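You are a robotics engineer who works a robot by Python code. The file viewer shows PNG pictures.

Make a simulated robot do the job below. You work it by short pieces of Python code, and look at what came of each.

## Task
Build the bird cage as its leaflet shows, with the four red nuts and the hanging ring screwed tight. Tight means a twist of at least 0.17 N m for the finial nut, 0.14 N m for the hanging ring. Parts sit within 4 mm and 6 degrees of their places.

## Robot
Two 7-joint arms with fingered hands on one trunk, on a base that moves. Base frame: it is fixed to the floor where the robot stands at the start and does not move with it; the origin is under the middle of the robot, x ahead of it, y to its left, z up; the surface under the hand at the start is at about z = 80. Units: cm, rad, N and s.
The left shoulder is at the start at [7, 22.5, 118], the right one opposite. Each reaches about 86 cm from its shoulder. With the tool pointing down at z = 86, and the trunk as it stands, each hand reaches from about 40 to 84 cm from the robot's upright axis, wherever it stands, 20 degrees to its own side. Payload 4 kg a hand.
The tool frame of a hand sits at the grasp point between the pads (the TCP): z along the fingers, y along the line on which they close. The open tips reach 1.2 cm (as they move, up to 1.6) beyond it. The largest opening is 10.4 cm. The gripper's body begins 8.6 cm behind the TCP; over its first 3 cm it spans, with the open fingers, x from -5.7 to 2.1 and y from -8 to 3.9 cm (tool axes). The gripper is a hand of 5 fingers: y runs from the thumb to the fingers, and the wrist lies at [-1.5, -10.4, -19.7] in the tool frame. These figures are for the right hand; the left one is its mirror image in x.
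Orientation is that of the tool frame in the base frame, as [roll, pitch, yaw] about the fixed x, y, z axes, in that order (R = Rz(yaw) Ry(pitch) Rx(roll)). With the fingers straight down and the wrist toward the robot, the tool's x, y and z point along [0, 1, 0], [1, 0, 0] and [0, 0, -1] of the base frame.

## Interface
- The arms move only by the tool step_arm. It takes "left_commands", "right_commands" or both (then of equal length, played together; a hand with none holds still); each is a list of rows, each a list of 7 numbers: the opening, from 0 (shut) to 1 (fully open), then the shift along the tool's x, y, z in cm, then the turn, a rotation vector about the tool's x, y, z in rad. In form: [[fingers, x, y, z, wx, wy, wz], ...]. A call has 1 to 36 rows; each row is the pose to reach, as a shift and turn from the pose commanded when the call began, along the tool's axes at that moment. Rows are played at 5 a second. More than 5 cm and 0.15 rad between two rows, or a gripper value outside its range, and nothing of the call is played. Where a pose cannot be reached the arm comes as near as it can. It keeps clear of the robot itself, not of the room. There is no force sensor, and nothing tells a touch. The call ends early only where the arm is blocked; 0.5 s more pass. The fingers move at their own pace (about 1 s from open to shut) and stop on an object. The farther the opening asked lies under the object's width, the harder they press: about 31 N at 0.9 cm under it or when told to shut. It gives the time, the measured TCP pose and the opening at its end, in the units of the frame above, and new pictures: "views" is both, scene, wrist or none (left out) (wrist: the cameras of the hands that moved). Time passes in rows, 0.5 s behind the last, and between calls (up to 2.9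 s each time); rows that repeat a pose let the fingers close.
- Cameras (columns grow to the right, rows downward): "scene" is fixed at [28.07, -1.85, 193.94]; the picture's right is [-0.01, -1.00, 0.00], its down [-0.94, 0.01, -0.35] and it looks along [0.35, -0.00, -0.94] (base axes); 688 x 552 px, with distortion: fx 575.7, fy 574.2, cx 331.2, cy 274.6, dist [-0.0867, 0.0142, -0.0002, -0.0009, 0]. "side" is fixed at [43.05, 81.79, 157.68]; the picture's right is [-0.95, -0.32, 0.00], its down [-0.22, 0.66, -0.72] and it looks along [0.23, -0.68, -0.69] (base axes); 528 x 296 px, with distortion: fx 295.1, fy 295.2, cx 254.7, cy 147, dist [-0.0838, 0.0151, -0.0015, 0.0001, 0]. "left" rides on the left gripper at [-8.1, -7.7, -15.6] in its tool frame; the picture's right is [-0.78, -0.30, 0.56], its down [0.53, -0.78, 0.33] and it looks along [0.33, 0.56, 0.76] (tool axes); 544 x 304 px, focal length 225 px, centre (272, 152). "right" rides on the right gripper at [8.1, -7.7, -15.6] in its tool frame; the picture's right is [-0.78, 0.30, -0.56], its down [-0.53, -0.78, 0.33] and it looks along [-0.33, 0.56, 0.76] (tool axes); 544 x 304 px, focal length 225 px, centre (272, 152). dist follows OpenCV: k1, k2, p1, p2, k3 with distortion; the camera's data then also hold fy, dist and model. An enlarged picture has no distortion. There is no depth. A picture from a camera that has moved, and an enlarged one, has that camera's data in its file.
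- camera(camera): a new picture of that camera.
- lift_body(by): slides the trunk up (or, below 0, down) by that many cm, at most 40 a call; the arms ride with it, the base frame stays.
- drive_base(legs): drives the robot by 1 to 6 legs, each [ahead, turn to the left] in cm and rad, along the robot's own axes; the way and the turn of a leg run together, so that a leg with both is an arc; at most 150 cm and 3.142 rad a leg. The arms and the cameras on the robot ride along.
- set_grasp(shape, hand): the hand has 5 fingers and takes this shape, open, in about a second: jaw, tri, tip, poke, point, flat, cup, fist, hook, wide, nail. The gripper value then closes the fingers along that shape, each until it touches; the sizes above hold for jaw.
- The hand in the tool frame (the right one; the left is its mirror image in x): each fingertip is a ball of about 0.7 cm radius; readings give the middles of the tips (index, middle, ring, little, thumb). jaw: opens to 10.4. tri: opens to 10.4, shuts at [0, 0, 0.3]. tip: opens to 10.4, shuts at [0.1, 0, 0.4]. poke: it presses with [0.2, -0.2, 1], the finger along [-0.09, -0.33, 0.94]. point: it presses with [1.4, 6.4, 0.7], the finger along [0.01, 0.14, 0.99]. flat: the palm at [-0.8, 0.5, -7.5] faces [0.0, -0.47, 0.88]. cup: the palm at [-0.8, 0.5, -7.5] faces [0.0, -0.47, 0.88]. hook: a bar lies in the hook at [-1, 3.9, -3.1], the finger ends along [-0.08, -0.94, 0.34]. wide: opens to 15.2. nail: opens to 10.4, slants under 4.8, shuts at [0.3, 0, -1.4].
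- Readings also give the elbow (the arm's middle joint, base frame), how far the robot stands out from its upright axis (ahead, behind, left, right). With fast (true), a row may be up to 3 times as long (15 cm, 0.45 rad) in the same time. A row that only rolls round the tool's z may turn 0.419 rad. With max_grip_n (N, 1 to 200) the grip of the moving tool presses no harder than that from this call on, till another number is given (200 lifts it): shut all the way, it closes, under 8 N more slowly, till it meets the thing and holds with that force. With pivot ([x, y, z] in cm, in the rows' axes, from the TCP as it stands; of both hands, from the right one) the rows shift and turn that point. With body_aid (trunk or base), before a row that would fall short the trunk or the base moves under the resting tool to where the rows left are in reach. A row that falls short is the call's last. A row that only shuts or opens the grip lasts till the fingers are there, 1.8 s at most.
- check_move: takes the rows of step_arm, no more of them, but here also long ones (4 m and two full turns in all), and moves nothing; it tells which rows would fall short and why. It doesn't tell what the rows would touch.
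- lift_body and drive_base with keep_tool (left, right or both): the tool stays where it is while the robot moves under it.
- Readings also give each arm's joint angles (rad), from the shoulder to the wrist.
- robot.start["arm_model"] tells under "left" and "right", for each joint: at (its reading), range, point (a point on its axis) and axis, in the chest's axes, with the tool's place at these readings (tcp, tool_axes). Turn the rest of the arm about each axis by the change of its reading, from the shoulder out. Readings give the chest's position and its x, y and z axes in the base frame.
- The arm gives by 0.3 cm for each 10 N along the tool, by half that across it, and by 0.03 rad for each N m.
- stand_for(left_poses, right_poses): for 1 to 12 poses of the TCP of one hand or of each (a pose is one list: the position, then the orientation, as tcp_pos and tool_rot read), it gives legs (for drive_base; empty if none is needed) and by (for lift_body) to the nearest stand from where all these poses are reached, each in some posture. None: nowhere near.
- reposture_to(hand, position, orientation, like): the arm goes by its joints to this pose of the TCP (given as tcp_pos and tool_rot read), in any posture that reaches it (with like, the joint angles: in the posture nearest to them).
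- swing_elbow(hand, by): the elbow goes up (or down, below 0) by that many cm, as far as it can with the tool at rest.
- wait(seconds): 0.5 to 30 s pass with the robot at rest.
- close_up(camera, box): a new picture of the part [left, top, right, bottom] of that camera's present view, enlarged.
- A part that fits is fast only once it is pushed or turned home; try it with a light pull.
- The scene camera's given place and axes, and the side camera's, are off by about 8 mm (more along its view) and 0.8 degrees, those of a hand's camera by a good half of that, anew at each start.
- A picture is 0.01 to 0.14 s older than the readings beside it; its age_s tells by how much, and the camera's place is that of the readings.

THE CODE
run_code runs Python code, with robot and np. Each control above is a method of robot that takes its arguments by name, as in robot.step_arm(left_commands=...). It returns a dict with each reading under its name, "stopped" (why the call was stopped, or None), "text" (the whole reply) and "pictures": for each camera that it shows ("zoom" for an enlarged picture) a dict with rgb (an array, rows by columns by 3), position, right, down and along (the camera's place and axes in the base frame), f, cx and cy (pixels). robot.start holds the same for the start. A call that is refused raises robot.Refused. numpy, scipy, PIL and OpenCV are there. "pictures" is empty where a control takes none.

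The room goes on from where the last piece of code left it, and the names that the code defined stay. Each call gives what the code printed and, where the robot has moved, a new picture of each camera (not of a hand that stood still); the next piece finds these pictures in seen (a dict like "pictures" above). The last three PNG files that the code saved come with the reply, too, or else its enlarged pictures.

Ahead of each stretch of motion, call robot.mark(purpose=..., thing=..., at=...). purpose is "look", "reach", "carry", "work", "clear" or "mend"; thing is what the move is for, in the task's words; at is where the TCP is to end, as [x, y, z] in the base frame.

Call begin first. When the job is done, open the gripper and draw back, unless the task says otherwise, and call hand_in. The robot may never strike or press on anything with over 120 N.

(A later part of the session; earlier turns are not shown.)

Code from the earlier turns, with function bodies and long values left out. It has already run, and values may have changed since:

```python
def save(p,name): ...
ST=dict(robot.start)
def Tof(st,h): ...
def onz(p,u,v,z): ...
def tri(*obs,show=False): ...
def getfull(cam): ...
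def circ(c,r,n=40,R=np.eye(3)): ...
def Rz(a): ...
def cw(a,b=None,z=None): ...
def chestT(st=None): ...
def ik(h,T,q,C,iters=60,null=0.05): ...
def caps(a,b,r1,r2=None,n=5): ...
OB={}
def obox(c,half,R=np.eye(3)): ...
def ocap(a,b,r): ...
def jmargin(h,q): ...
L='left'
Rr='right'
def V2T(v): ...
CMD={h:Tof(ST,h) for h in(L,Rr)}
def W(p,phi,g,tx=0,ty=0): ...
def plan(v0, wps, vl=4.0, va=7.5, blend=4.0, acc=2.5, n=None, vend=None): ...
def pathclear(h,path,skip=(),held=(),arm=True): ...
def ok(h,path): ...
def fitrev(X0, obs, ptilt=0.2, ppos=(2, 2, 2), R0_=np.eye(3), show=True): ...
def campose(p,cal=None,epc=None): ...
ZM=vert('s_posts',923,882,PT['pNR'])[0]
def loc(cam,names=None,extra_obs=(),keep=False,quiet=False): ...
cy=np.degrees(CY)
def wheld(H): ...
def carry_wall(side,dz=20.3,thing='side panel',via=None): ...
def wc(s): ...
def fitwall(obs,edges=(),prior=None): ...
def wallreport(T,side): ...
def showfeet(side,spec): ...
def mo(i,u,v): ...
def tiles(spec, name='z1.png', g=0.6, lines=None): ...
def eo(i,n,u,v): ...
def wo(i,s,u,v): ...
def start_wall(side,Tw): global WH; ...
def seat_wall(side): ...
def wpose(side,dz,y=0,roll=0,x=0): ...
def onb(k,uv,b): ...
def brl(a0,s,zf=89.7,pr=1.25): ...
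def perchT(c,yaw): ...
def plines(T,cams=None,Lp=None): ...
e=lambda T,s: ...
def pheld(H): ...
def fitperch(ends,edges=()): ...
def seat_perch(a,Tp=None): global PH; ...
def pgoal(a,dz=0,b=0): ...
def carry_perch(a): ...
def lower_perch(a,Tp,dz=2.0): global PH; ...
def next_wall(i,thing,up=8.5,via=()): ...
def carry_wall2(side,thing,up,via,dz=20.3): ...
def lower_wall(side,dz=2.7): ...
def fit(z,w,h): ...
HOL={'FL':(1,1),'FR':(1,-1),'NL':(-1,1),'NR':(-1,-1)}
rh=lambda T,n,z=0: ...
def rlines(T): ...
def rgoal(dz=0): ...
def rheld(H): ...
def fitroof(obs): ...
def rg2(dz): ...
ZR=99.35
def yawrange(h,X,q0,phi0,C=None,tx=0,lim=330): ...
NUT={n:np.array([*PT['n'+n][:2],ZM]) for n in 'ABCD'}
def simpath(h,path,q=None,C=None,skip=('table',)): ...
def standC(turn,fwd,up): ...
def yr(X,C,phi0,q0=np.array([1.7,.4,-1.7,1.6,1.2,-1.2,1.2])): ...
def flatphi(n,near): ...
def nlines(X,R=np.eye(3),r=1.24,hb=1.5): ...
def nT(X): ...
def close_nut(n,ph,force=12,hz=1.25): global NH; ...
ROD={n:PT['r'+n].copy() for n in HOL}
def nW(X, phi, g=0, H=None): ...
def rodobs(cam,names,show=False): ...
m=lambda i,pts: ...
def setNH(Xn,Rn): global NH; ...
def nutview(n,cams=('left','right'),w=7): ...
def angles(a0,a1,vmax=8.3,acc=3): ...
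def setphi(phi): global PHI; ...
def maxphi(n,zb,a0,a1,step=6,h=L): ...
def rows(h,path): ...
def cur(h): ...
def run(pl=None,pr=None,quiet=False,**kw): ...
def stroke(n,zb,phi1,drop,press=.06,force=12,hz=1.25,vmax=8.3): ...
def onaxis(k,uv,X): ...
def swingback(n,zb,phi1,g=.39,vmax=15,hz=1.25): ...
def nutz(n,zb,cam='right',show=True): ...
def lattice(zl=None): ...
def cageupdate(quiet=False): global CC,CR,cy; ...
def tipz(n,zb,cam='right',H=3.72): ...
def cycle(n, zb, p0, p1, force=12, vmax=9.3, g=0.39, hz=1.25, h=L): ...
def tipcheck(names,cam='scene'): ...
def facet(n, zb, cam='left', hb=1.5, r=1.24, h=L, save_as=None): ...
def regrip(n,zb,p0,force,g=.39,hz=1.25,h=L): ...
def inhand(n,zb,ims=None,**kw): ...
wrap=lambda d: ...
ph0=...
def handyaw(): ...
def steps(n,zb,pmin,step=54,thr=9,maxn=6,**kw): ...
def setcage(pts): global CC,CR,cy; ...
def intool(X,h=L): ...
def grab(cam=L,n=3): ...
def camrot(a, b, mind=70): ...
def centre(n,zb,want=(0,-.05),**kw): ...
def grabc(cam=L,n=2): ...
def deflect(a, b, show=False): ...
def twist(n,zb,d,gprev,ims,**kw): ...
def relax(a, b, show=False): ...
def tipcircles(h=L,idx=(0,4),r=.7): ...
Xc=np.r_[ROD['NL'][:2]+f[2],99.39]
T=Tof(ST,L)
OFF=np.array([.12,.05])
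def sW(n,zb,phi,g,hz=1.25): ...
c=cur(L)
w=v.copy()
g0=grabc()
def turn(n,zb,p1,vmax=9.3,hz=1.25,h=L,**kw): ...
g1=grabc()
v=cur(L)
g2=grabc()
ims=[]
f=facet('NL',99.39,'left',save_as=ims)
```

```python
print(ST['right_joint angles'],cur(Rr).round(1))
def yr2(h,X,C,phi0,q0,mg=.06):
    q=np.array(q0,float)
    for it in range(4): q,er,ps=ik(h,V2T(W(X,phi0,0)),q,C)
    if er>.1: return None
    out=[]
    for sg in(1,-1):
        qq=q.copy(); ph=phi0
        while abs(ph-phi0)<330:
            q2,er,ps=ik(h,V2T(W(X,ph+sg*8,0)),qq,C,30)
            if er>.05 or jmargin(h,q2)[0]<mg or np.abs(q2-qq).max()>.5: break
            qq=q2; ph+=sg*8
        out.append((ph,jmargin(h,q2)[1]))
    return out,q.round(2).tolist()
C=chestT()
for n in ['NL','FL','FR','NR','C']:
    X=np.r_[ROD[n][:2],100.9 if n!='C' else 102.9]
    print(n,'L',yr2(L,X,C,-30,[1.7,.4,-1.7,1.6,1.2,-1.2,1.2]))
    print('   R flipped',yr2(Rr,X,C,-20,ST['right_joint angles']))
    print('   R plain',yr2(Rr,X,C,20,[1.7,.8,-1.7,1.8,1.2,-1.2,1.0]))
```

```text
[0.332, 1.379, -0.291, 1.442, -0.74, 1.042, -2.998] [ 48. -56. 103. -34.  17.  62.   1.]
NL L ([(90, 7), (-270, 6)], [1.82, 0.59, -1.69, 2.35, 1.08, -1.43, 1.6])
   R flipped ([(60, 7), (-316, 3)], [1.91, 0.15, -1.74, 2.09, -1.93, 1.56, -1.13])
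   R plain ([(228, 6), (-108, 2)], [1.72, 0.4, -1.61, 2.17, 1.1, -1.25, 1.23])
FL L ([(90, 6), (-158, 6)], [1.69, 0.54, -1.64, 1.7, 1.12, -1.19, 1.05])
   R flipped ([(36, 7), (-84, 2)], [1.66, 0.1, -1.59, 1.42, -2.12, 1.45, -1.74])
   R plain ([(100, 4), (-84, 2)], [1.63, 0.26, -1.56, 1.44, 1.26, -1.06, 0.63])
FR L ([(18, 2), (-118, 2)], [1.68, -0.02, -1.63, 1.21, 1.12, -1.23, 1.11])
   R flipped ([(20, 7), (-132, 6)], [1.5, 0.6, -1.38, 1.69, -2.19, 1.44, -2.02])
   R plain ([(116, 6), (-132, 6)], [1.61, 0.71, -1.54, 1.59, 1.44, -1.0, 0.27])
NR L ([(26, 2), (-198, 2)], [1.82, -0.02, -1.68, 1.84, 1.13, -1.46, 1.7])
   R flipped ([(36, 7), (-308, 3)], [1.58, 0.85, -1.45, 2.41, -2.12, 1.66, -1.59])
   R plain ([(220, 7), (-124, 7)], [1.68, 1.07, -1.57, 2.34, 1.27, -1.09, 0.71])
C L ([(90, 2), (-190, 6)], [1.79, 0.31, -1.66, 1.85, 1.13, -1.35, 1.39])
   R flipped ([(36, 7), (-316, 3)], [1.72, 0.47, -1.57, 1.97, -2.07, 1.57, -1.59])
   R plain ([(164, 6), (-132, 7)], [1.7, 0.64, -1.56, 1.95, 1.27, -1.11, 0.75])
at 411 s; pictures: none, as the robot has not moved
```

```python
def cageobs():
    for k in [k for k in OB if k.startswith(('rod','Post','W','perch','cnut'))]: OB.pop(k)
    OB['roof']=obox(cw(0,0,(ZR+80.3)/2),[11.1,11.1,(ZR-80.3)/2],CR); OB['knob']=ocap(cw(0,0,ZR),cw(0,0,ZR+1.8),1.4)
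    for n in HOL: OB['cnut'+n]=ocap([*ROD[n][:2],ZR+.6],[*ROD[n][:2],ZR+(3.0 if n in ON else .7)],1.25 if n in ON else .4)
ON={'NL'}; cageobs()
def fingerballs(g,shape='tip'):
    w=g*5.2+.75; B=[]
    for x in((.9,-.9) if shape=='tri' else (0.1,)): B+=caps([x,w,.4],[x*1.2-.2,2.7+.3*w,-3.9],.75,1.0,4)+caps([x*1.2-.2,2.7+.3*w,-3.9],[x,2.2,-8],1.0,1.1,3)
    for x in((-2.6,-4.1) if shape=='tri' else (-1.1,-2.6,-4.1)): B+=caps([x,2,-7.5],[x,1.3,-4],1.0,1.0,3)+caps([x,1.3,-4],[x,-.8,-5.3],.9,.8,3)
    return B+caps([0,-w,.3],[0,-2.5-.4*w,-5],.75,1.1,4)
def pickW(n,ph,g,dz=0):
    a=np.radians(ph); return W([*(NUT[n][:2]+OFF[0]*np.array([-np.sin(a),np.cos(a)])+OFF[1]*np.array([np.cos(a),np.sin(a)])),ZM+1.25+dz],ph,g)
ph=flatphi('A',-12); c=cur(L); u=c.copy(); u[2]=105.3; u[6]=.38
pL=plan(c,[u,W([60,3,104],-75,.38),pickW('A',ph,.38,10)+[-1,-1.5,0,0,0,0,0],pickW('A',ph,.38,4.0)],blend=[1.5,8,4]); pathclear(L,pL[3:],skip=['table']); print(simpath(L,pL))
if ok(L,pL):
    robot.mark(purpose='reach',thing='red nut',at=list(map(float,pickW('A',ph,0)[:3]))); run(pL); loc('right',quiet=True); cageupdate(); tipcheck(['FL','FR','NR','C']); print('NL tipz',tipz('NL',99.4))
    X=np.r_[ROD['NL'][:2],99.39]
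    tiles([('left',NUT['A']+[0,0,1.6],8),('side',NUT['A']+[0,0,1.6],10),('right',X+[0,0,1.3],6),('side',X+[0,0,1.3],8)],lines=nlines(NUT['A'])+nlines(X))
```

```text
rows 17 hand (1.1, 'cnutNL', 32, 0) arm (17.3, 'nutC', 0, 16) held (99,)
(array([ 1.229,  1.561, -1.614,  2.007,  0.889, -0.725,  0.866]), (np.float64(0.33), 4, 12), np.float64(0.0), np.float64(0.12))
left t=415.1 tcp [ 68.02  25.91  86.03 -12.42  -0.03  -0.23] err [ 0.05 -0.07 -0.1  -0.23  0.02 -0.39] open 3.76 elbow [36.26, 48.72, 116.9] q [1.878, 1.562, -2.267, 2.011, 0.894, -0.716, 0.864] chest z 117.42
cage step [-0.01  0.    0.03] total [-1.69  2.32] -0.6 score 23.2
FL [-0.03  0.02] 0.199; FR [ 0.04 -0.01] 0.207; NR [ 0.01 -0.02] 0.198; C [-0.03 -0.03] 0.198; 
NL tipz 99.448
at 415 s; pictures: scene, left, side, z1.png
```

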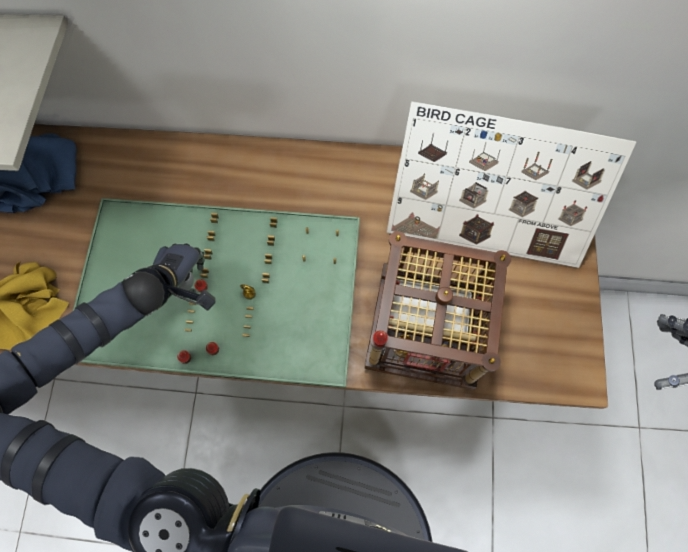

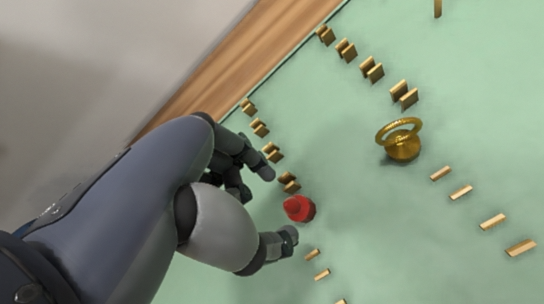

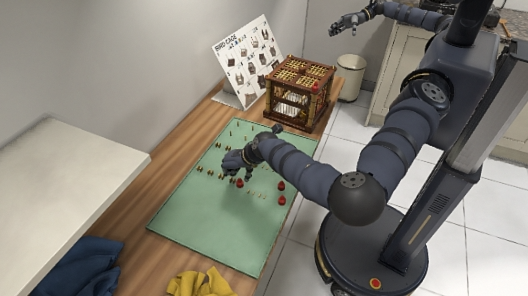

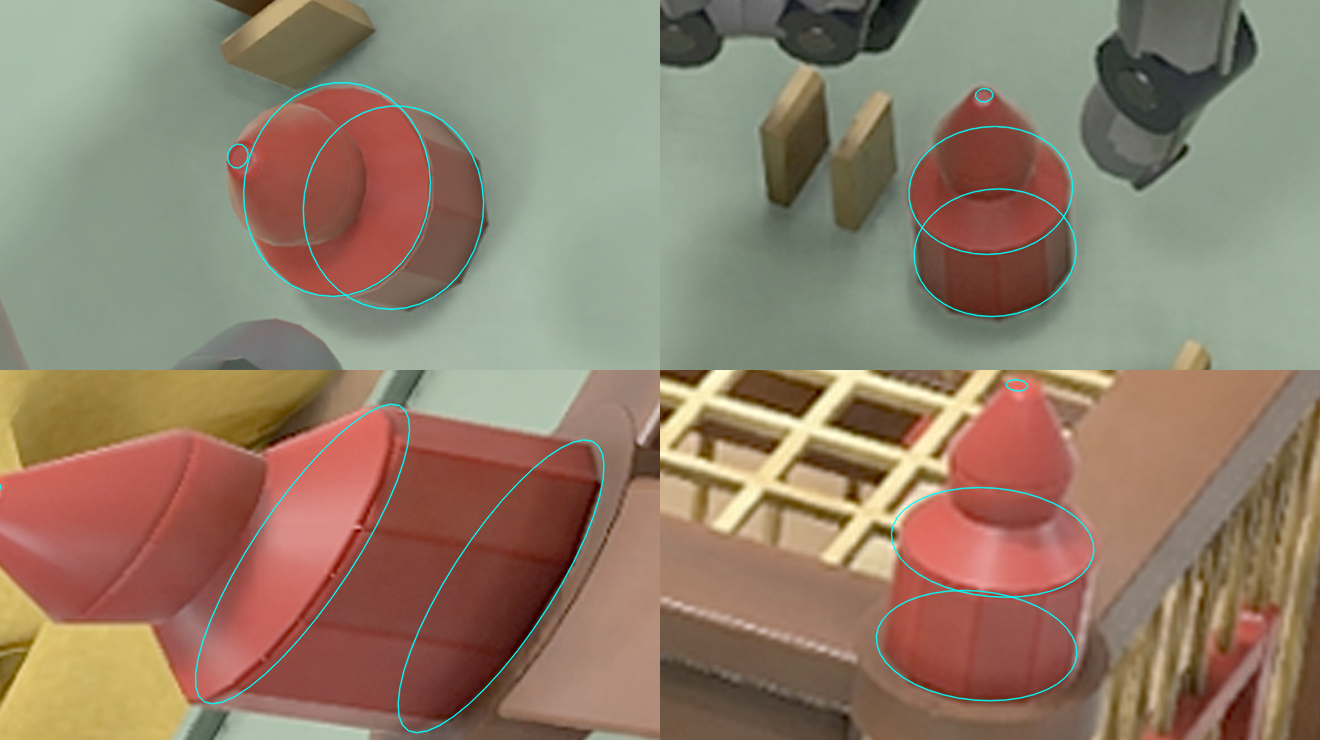

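```python
print(tri(('f0',*mo(0,222,45)),('f1',*mo(1,853,155)),show=True).round(2))
for nm,pts in (('near',[(840,152),(853,155),(892,98),(878,93)]),('far',[(765,128),(782,130),(821,72),(803,68)])):
    print(nm,[(onz('f1',*mo(1,*p),82.5)-NUT['A'])[:2].round(2).tolist() for p in pts])
print([ (onz('f1',*mo(1,*p),ZM)-NUT['A'])[:2].round(2).tolist() for p in [(850,230),(897,170)]])
```

```text
miss [0.073, 0.073]
[70.13 26.02 82.59]
near [[2.4, 0.12], [2.19, 0.12], [2.04, -1.12], [2.28, -1.14]]
far [[3.66, 0.04], [3.4, -0.0], [3.27, -1.26], [3.56, -1.25]]
[[2.27, 0.3], [2.02, -1.03]]
at 415 s; pictures: none, as the robot has not moved
```

```python
ph=flatphi('A',60); c=cur(L)
pL=plan(c,[pickW('A',ph,.36,3.4),pickW('A',ph,.34,0)],vl=1.6,va=8,blend=1.0,acc=2); pL=np.vstack([pL,pickW('A',ph,0,0)]); print(simpath(L,pL)); pathclear(L,pL[:-3],skip=['table'])
if ok(L,pL):
    run(pL,max_grip_n=10); print(ST['left_fingertips']); NH=np.linalg.inv(CMD[L])@nT(NUT['A']); OB.pop('nutA',None)
    tiles([('left',NUT['A']+[0,0,1.6],8),('side',NUT['A']+[0,0,1.6],10)],lines=nlines(NUT['A']))
```

```text
(array([ 1.195,  1.188, -1.617,  1.91 ,  0.756, -1.616,  2.195]), (np.float64(0.36), 6, 9), np.float64(0.0), np.float64(0.18))
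rows 11 hand (0.5, 'nutA', 57, 10) arm (13.1, 'ring', 0, 10) held (99,)
left t=419.4 tcp [67.93 26.06 82.01 59.77  0.21 -0.17] err [ 0.11  0.09 -0.12 -0.26 -0.05 -0.2 ] open 1.88 elbow [47.48, 41.37, 116.83] q [1.6, 1.143, -2.121, 1.915, 0.866, -1.482, 2.316] chest z 117.41
[[0.05, 1.49, 0.4], [0.85, -0.43, -5.17], [2.51, -0.65, -6.09], [3.54, -0.73, -6.7], [0.01, -1.76, 0.33]]
at 419 s; pictures: scene, left, side, z1.png
```

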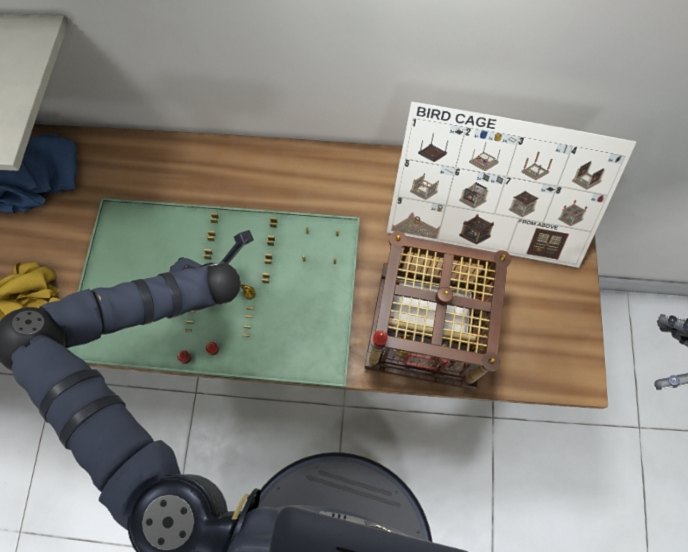

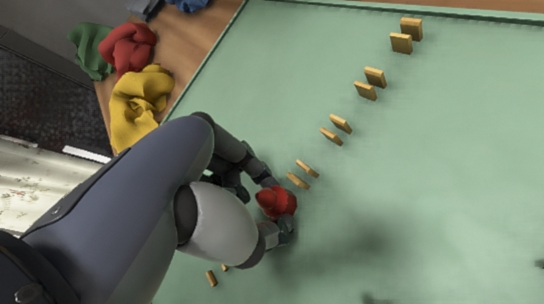

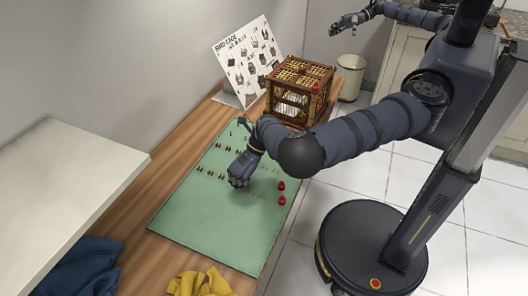

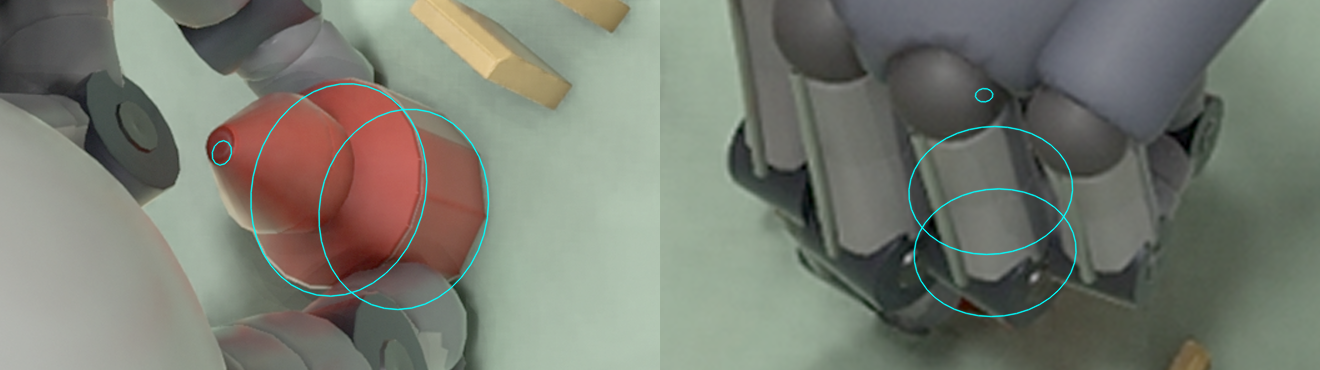

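```python
OFF=np.array([.05,.08])
def carry_nut(n,phi,via,thing='red nut',zseat=ZR):
    c=cur(L); v=nW(ROD[n]+[0,0,.7],phi); top=v.copy(); top[2]+=2.3
    pL=plan(c,[c+[0,0,6,0,0,0,0],*via,top,v],blend=[3]+[7]*len(via)+[1.5],vl=3.4,va=7); pathclear(L,pL[2:-1],skip=['table'],held=[(NH[:3,3]-[0,0,1.2],1.25)]); print(simpath(L,pL))
    if ok(L,pL):
        robot.mark(purpose='carry',thing=thing,at=list(map(float,nW([*ROD[n][:2],zseat],phi)[:3]))); run(np.vstack([pL,pL[-1:]])); print(ST['left_fingertips']); return True
if carry_nut('FL',72,[W([68,8,103.5],66,0)]):
    ex=rodobs('left',['C','FR']); loc('left',extra_obs=ex); loc('right'); X=nutview('FL',('left','right','scene','side'))
```

```text
rows 15 hand (1.7, 'cnutFL', 32, 14) arm (17.1, 'knob', 0, 14) held (1.4, 'cnutFL', 0, 14)
(array([ 1.948, -0.072, -2.139,  1.   ,  1.811, -1.825,  2.433]), (np.float64(0.15), 6, 6), np.float64(0.0), np.float64(0.15))
left t=423.7 tcp [ 70.16 -13.21 102.45  71.8    0.32  -0.11] err [-0.    0.03 -0.02 -0.34 -0.01 -0.2 ] open 1.83 elbow [53.65, 5.73, 126.71] q [1.88, -0.03, -1.991, 1.016, 1.67, -1.902, 2.459] chest z 117.44
[[0.05, 1.49, 0.4], [0.77, -0.17, -5.89], [2.5, -0.39, -6.48], [3.62, -0.6, -7.12], [0.01, -1.76, 0.33]]
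C [0. 0. 0.] -0.17; FR [0. 0. 0.] -0.17; 
loc left 1 marks rms 0.1 [0.02 0.07 0.01] [-0.05  0.01 -0.01]
loc right 11 marks rms 0.4 [ 0.02 -0.06  0.11] [-0.09  0.07  0.06]
at 424 s; pictures: scene, left, side, z1.png
```

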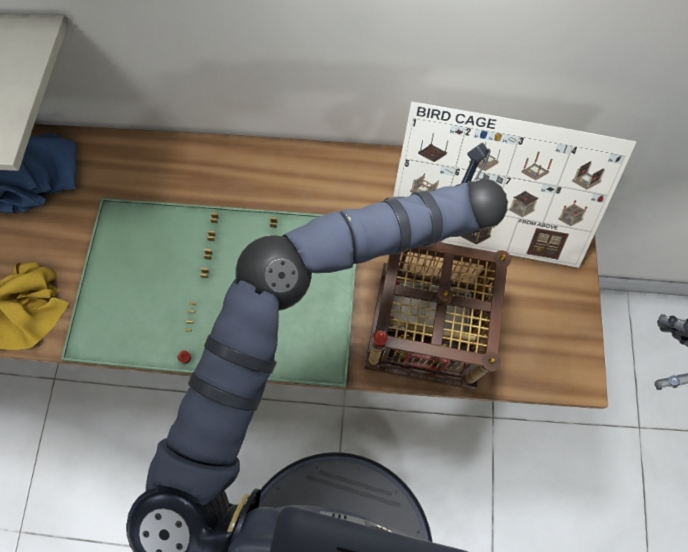

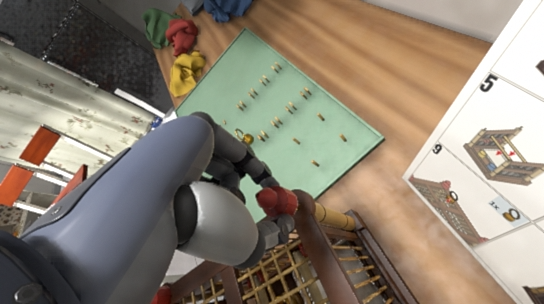

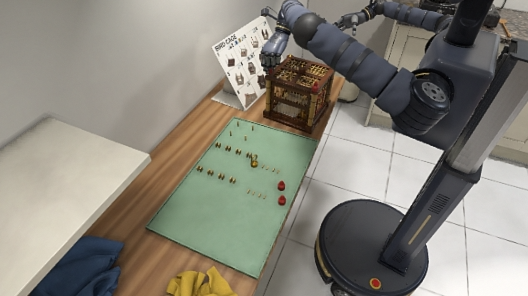

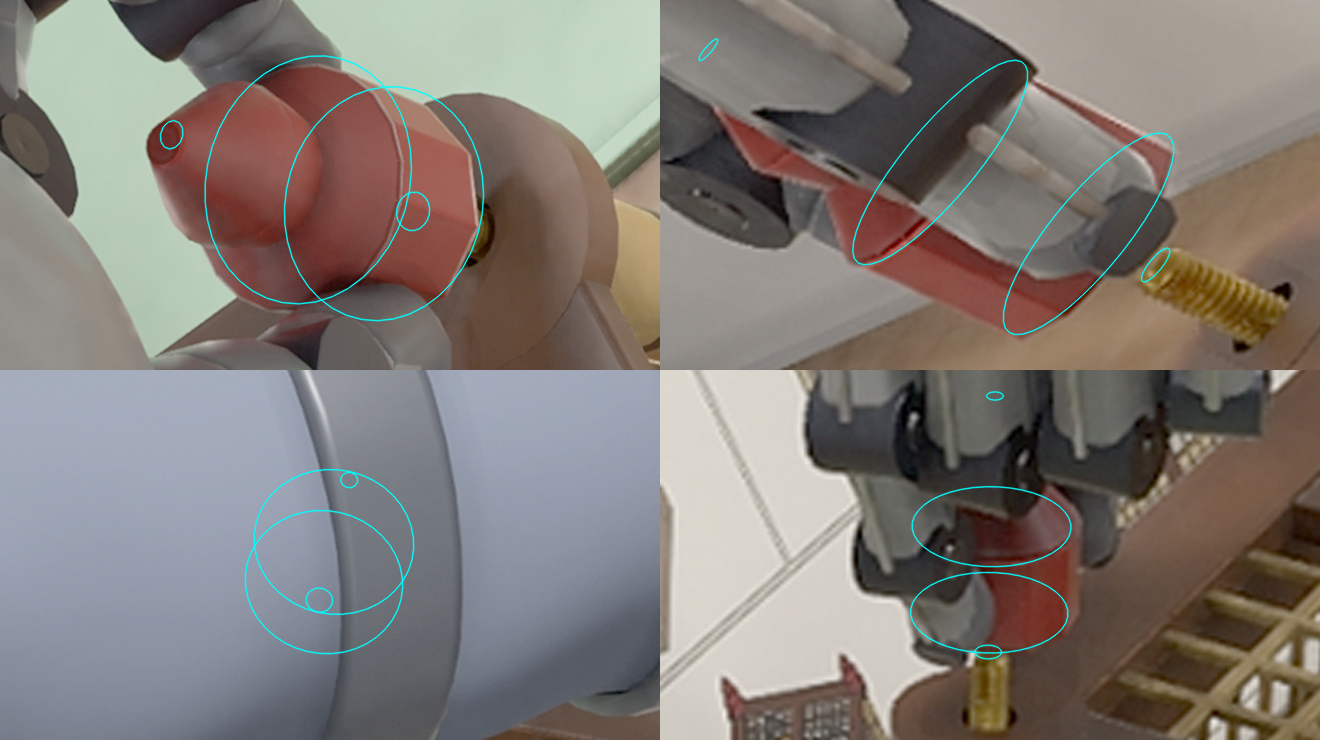

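```python
Xn,Rn=fitrev(X,[('f0',3.72,.001,m(0,[(163,145)])),('f0',1.5,1.24,m(0,[(300,64),(355,80),(392,125),(403,165),(398,210),(378,255),(260,305)])),('f0',0,1.27,m(0,[(440,115),(470,155),(477,232),(452,285)])),
  ('f1',1.5,1.24,m(1,[(848,262),(880,257),(905,240)])),('f1',0,1.27,m(1,[(1172,153),(1015,333),(1060,320),(1090,290)])),('f3',0,1.27,m(3,[(1080,622),(1020,651)])),('f3',1.5,1.24,m(3,[(1083,525),(1040,562)]))],ppos=(.3,.3,.3),ptilt=.05)
print((Xn-ROD['FL']).round(2)); setNH(Xn,Rn)
def seton(n,phi,depth=.76):
    X0=ROD[n]; c=cur(L); v=nW(X0+[0,0,.4],phi)
    pL=np.array([(c+v)/2,v]+[nW(X0+[0,0,dz],phi) for dz in(.2,0,-.2,-.42,-.62,-depth)]); run(pL); print(ST['left_fingertips'])
seton('FL',72); loc('left',quiet=True); loc('right',quiet=True); X=nutview('FL',('left','right')); cageupdate()
```

```text
fit rms px 3.3 at [ 70.141 -13.364 101.255] axis [0.003 0.007 1.   ] sd [0.015 0.017 0.012 0.008 0.009]
[-0.12 -0.04  0.74]
nut in tool [-0.02 -0.12  1.21] [-0.001  0.007 -1.   ]
left t=425.5 tcp [ 70.09 -13.22 100.85  71.86  -0.09   0.06] err [-0.19 -0.   -0.12 -0.29  0.21 -0.14] open 1.82 elbow [53.92, 5.69, 125.67] q [1.843, -0.03, -1.976, 1.011, 1.634, -1.906, 2.466] chest z 117.49
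[[0.05, 1.49, 0.4], [0.77, -0.17, -5.89], [2.5, -0.39, -6.48], [3.62, -0.6, -7.12], [0.01, -1.76, 0.33]]
loc left no marks
cage step [-0.01  0.    0.01] total [-1.7   2.32] -0.59 score 14.5
at 426 s; pictures: scene, left, side, z1.png
```

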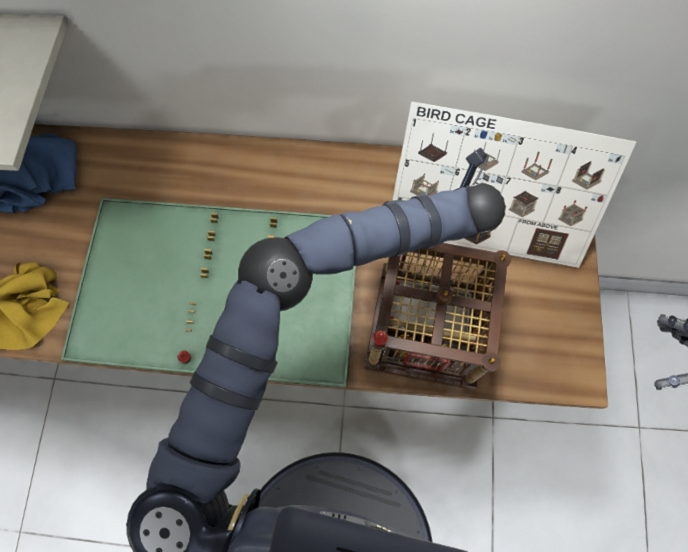

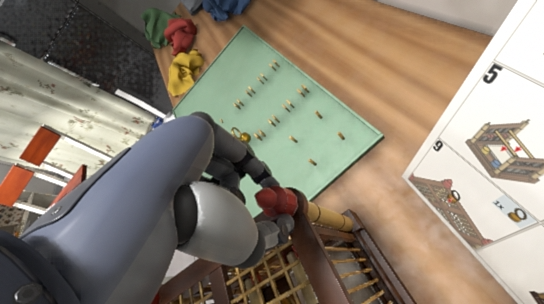

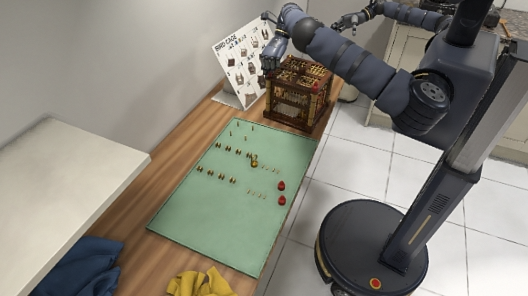

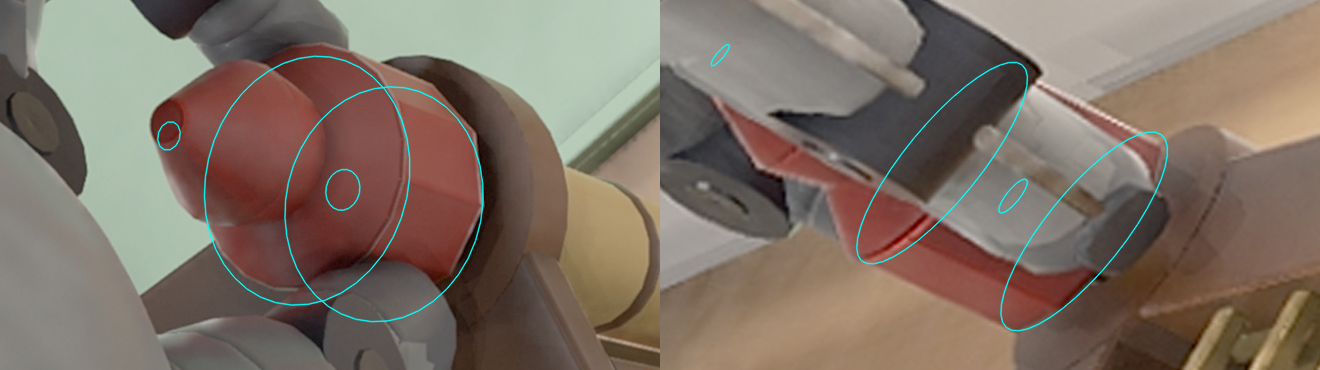

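```python
import inspect
print(cur('left'),cur('right'),ON,ROD)
```

```text
[ 70.28  -13.217 100.973  72.     -0.428  -0.052   0.   ] [ 48. -56. 103. -34.  17.  62.   1.] {'NL'} {'FL': array([ 70.25 , -13.325, 100.518]), 'FR': array([ 66.264, -31.867, 100.515]), 'NL': array([ 51.691,  -9.339, 100.518]), 'NR': array([ 47.694, -27.91 , 100.517]), 'C': array([ 58.975, -20.61 , 102.505])}
at 426 s; pictures: none, as the robot has not moved
```

```python
ON.add('FL'); cageobs()
nutz('FL',99.8)
```

```text
at 426 s; pictures: z1.png
```

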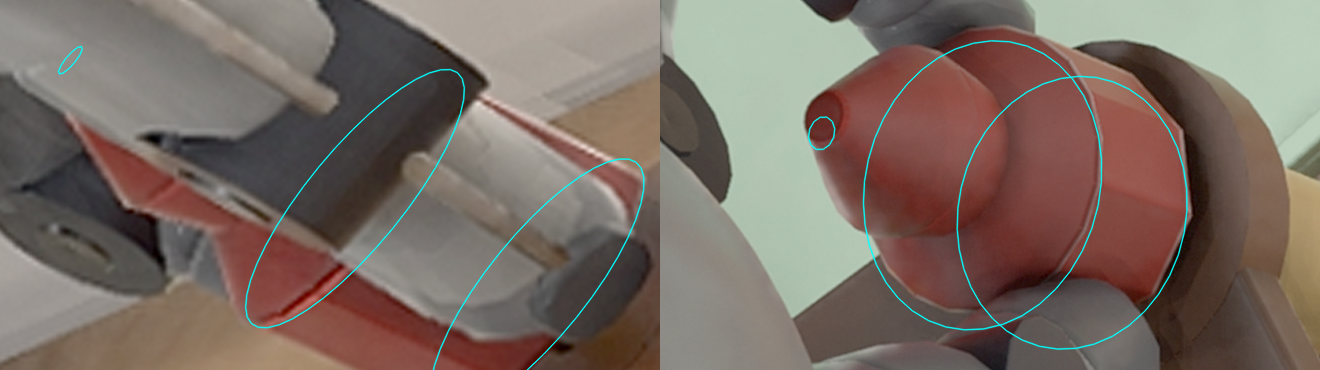

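```python
robot.mark(purpose='work',thing='red nut',at=[float(ROD['FL'][0]),float(ROD['FL'][1]),100.7])
print(maxphi('FL',99.7,72,-170), maxphi('FL',99.7,72,110))
ph0=inhand('FL',99.8); print(ph0)
stroke('FL',99.83,-150,0.06,press=.08,force=10,hz=1.214)
print(inhand('FL',99.77)); nutz('FL',99.77); print(tipz('FL',99.77))
```

```text
Traceback (most recent call last):
  File "code205", line 2, in <module>
    print(maxphi('FL',99.7,72,-170), maxphi('FL',99.7,72,110))
          ~~~~~~^^^^^^^^^^^^^^^^^^^
  File "code164", line 5, in maxphi
    allA=np.array(pre+list(A)); t=robot.check_move(**{h+'_commands':rows(h,[sW(n,zb,a,.39) for a in allA])})['text'].split('\n')[0]
                                  ~~~~~~~~~~~~~~~~^^^^^^^^^^^^^^^^^^^^^^^^^^^^^^^^^^^^^^^^^^^^^^^^^^^^^^^^^^
Refused: the rows must be a list of 1 to 36 entries
at 426 s; pictures: none, as the robot has not moved
```

```python
print(maxphi('FL',99.7,72,-170,8), maxphi('FL',99.7,72,110))
ph0=inhand('FL',99.8); print(ph0)
stroke('FL',99.83,-150,0.06,press=.08,force=10,hz=1.214)
print(inhand('FL',99.77)); nutz('FL',99.77); print(tipz('FL',99.77))
```

```text
(np.float64(-168.0), 'every row is in reach') (np.float64(108.0), 'every row is in reach')
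(np.float64(21.300195171921175), (np.float64(21.3), np.float64(0.49), [0.07, 0.13]))
left t=431.8 tcp [  70.12  -13.58  101.01 -149.93   -0.38    0.4 ] err [-0.09 -0.17  0.11 -0.54  0.13  0.07] open 1.82 elbow [56.39, 10.83, 118.38] q [1.588, 0.15, -1.48, 0.628, 2.15, -1.784, -1.749] chest z 117.88
[[-0.02, 1.37, 0.41], [0.8, -0.3, -5.88], [2.5, -0.39, -6.48], [3.62, -0.6, -7.12], [-0.06, -1.79, 0.28]]
(np.float64(27.5), (np.float64(21.5), np.float64(0.53), [-0.15, 0.06]))
None
at 432 s; pictures: scene, left, side, z1.png
```

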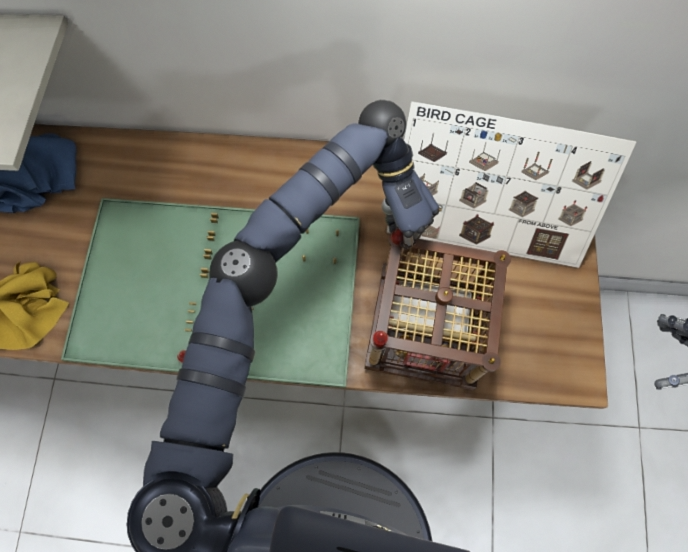

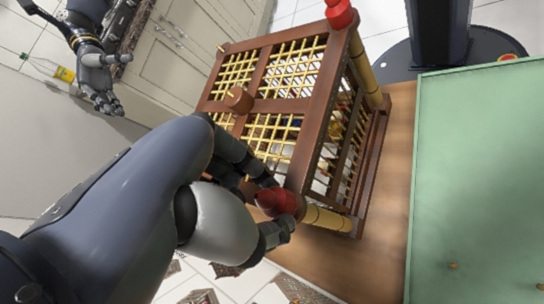

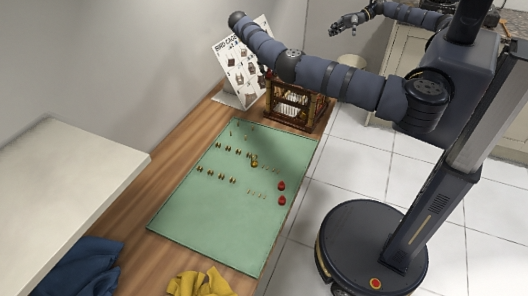

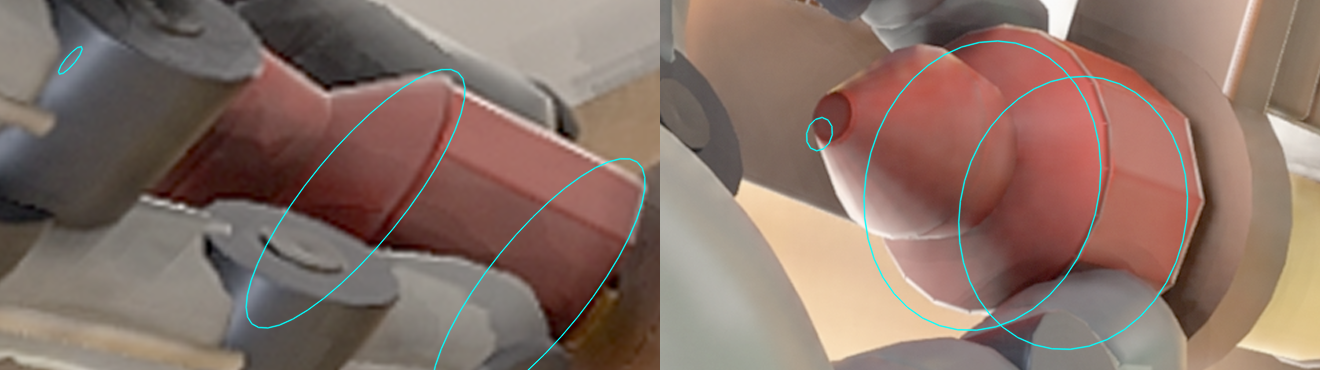

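```python
print(maxphi('FL',99.7,-150,112,14))
try:
    cycle('FL',99.73,111.5-36,-160,force=10)
except robot.Refused as ex:
    print('refused',ex)
print(inhand('FL',99.70)); nutz('FL',99.70); cageupdate()
```

```text
(np.float64(102.0), 'every row is in reach')
left t=444.4 tcp [  70.17  -13.55  100.96 -159.9    -0.61    0.57] err [-0.02 -0.15 -0.02 -0.75  0.37  0.1 ] open 1.65 elbow [55.6, 7.64, 119.15] q [1.592, 0.047, -1.478, 0.454, 2.101, -1.916, -1.96] chest z 117.95
[[0.09, 1.54, 0.42], [0.83, -0.21, -5.81], [2.46, -0.42, -6.55], [3.77, -0.47, -7.1], [-0.03, -1.87, 0.3]]
(np.float64(23.599999999999994), (np.float64(7.6), np.float64(0.38), [-0.2, 0.0]))
cage step [-0.05  0.05  0.24] total [-1.74  2.37] -0.35 score 22.4
at 444 s; pictures: scene, left, side, z1.png
```

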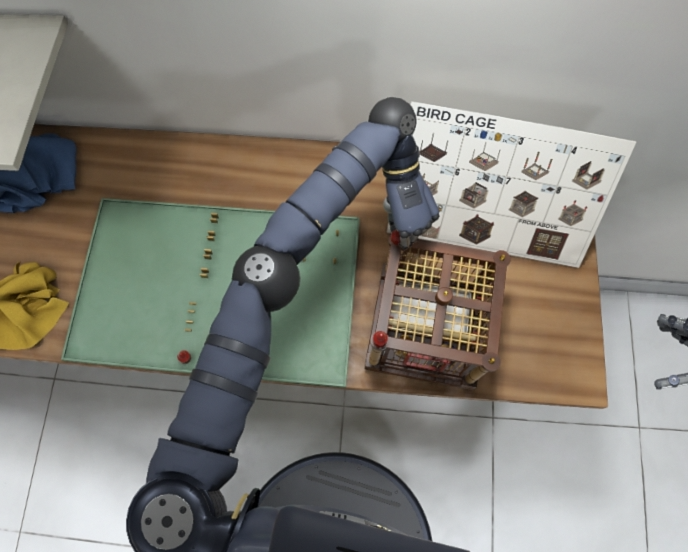

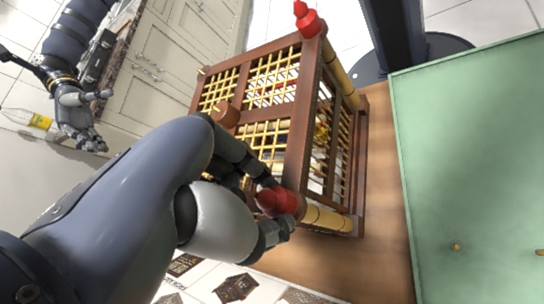

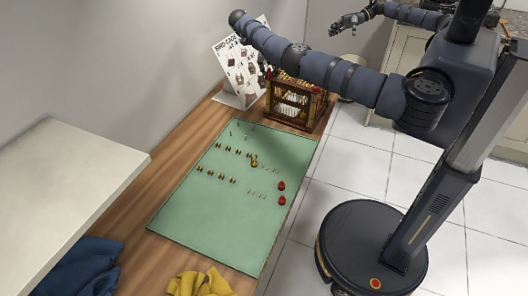

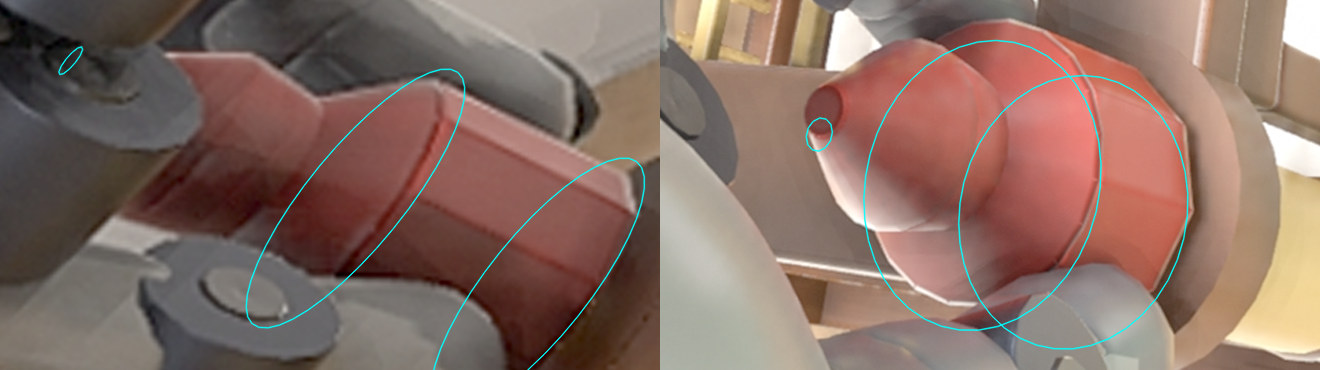

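```python
loc('right',quiet=False)
X=ROD['FL'].copy(); X[2]=99.7
ln=[circ([*X[:2],z],1.24,40) for z in (99.7,)]+[circ([*X[:2],ZR],1.5,40)]
Xn=ROD['NL'].copy(); Xn[2]=99.41
ln+=[circ(Xn,1.24,40),circ([*Xn[:2],ZR],1.5,40)]
tiles([('right',X+[0,0,.3],4.5),('right',Xn+[0,0,.3],4.5),('left',X+[0,0,.3],4.5),('left',Xn+[0,0,.3],4.5)],lines=ln)
tiles([('right',X+[0,0,.3],4.5),('right',Xn+[0,0,.3],4.5),('left',X+[0,0,.3],4.5),('left',Xn+[0,0,.3],4.5)],name='z2.png')
print(campose(getfull('right'))[1])
```

```text
loc right 11 marks rms 0.4 [ 0.04 -0.01  0.  ] [-0.19 -0.06  0.01]
[ 39.192 -63.953 118.471]
at 444 s; pictures: z1.png, z2.png
```

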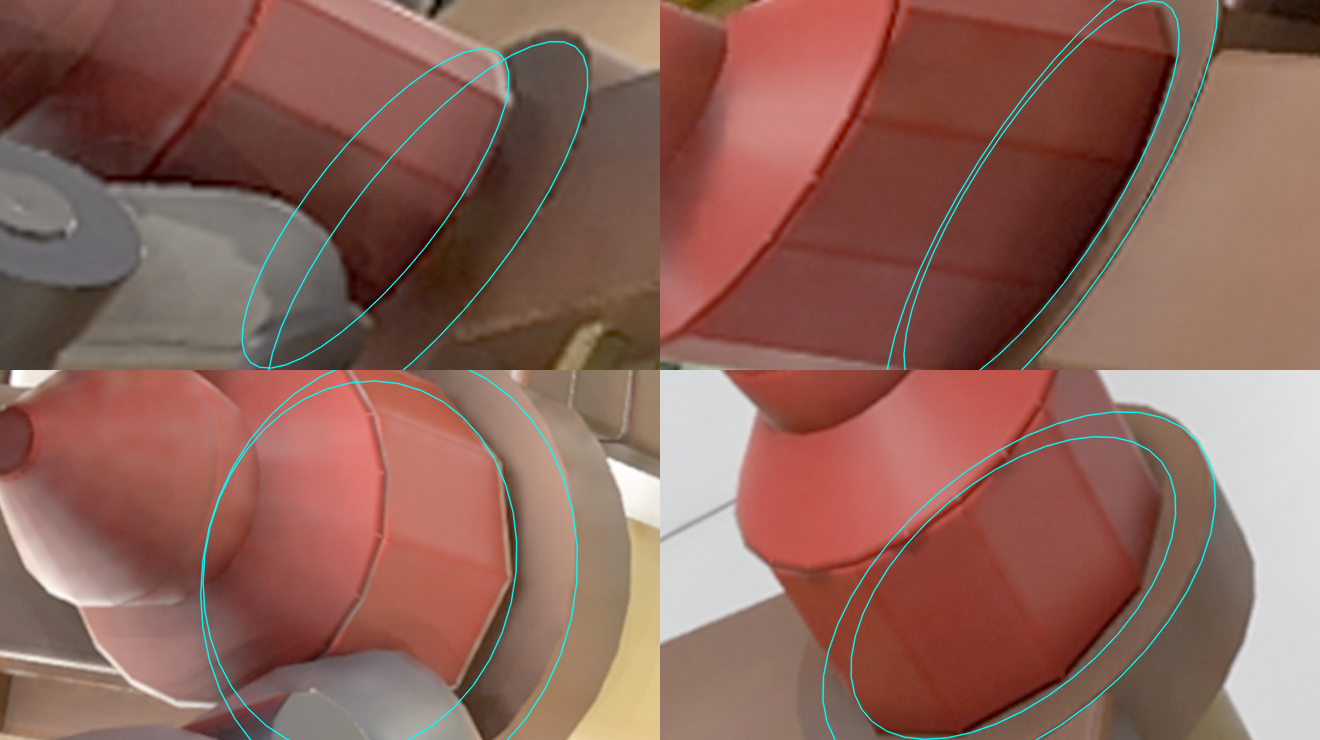

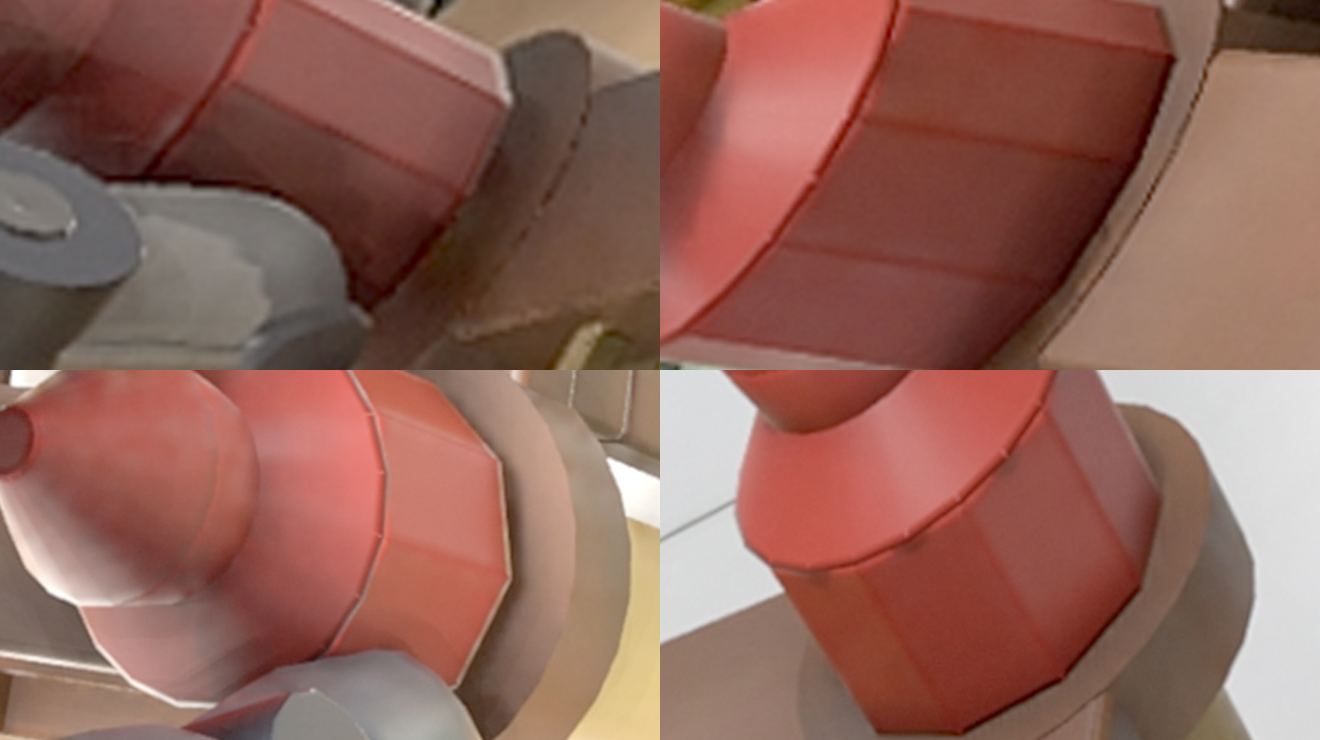

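```python
TURNED={'FL':446.}
def strokes(n,k,pmax,pmin,force=10,z0=99.83,h=L):
    for i in range(k):
        zb=z0-TURNED[n]/3600
        f=facet(n,zb,h); p0=f[0]-18+36*np.floor((pmax-(f[0]-18))/36)
        zm=zb-(p0-pmin)/7200
        if not cycle(n,zm,p0,pmin,force=force,h=h): return
        TURNED[n]+=p0-pmin-3
        zb=z0-TURNED[n]/3600; f2=facet(n,zb,h)
        print('from',round(p0),'turned',round(TURNED[n]),'zb',round(zb,3),'facet',f2,'slip',round(wrap(f2[0]-(f[0]-(p0-pmin))),1)); cageupdate()
strokes('FL',3,102,-148)
zb=99.83-TURNED['FL']/3600
loc('right'); X=np.array([*ROD['FL'][:2],zb]); tiles([('right',X+[0,0,.3],4.5),('left',X+[0,0,.3],4.5)],lines=[circ(X,1.24,40),circ([*X[:2],ZR],1.5,40)])
```

```text
left t=457.8 tcp [  70.16  -13.55  100.9  -148.16   -0.26    0.23] err [ 0.03 -0.23 -0.02 -0.33  0.1  -0.16] open 1.84 elbow [56.71, 11.55, 118.94] q [1.588, 0.173, -1.499, 0.67, 2.168, -1.747, -1.71] chest z 118.07
[[-0.19, 1.54, 0.45], [0.89, -0.19, -5.96], [2.45, -0.41, -6.56], [3.68, -0.58, -6.99], [-0.05, -1.91, 0.31]]
from 99 turned 690 zb 99.638 facet (np.float64(14.3), np.float64(0.5), [-0.23, 0.18]) slip 0.3
cage step [-0.09  0.07  0.4 ] total [-1.84  2.44] 0.05 score 22.4
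left t=471.4 tcp [  70.01  -13.15  100.87 -148.16   -0.44   -0.06] err [ 0.02  0.02  0.02 -0.18  0.4  -0.15] open 2.0 elbow [57.03, 11.98, 118.83] q [1.59, 0.187, -1.515, 0.691, 2.183, -1.74, -1.705] chest z 118.2
[[-0.1, 1.54, 0.43], [0.82, -0.18, -5.86], [2.52, -0.34, -6.6], [3.72, -0.64, -7.08], [0.03, -1.78, 0.34]]
from 102 turned 937 zb 99.57 facet (np.float64(20.3), np.float64(0.43), [-0.12, -0.03]) slip 6.3
cage step [-0.02  0.02  0.09] total [-1.85  2.46] 0.14 score 22.4
left t=484.0 tcp [  69.91  -13.24  100.78 -148.38   -0.38   -0.06] err [-0.05 -0.11 -0.01 -0.15  0.35 -0.38] open 1.74 elbow [56.73, 12.1, 119.04] q [1.59, 0.187, -1.518, 0.691, 2.187, -1.738, -1.709] chest z 118.24
[[-0.05, 1.36, 0.37], [0.89, -0.23, -5.89], [2.5, -0.41, -6.65], [3.73, -0.58, -6.93], [0.03, -1.88, 0.27]]
from 74 turned 1156 zb 99.509 facet (np.float64(15.6), np.float64(0.28), [-0.07, -0.02]) slip 1.6
cage step [-0.02  0.02  0.12] total [-1.87  2.48] 0.26 score 22.4
loc right 11 marks rms 0.4 [ 0.03 -0.02 -0.  ] [-0.17 -0.04 -0.01]
at 484 s; pictures: scene, left, side, z1.png
```

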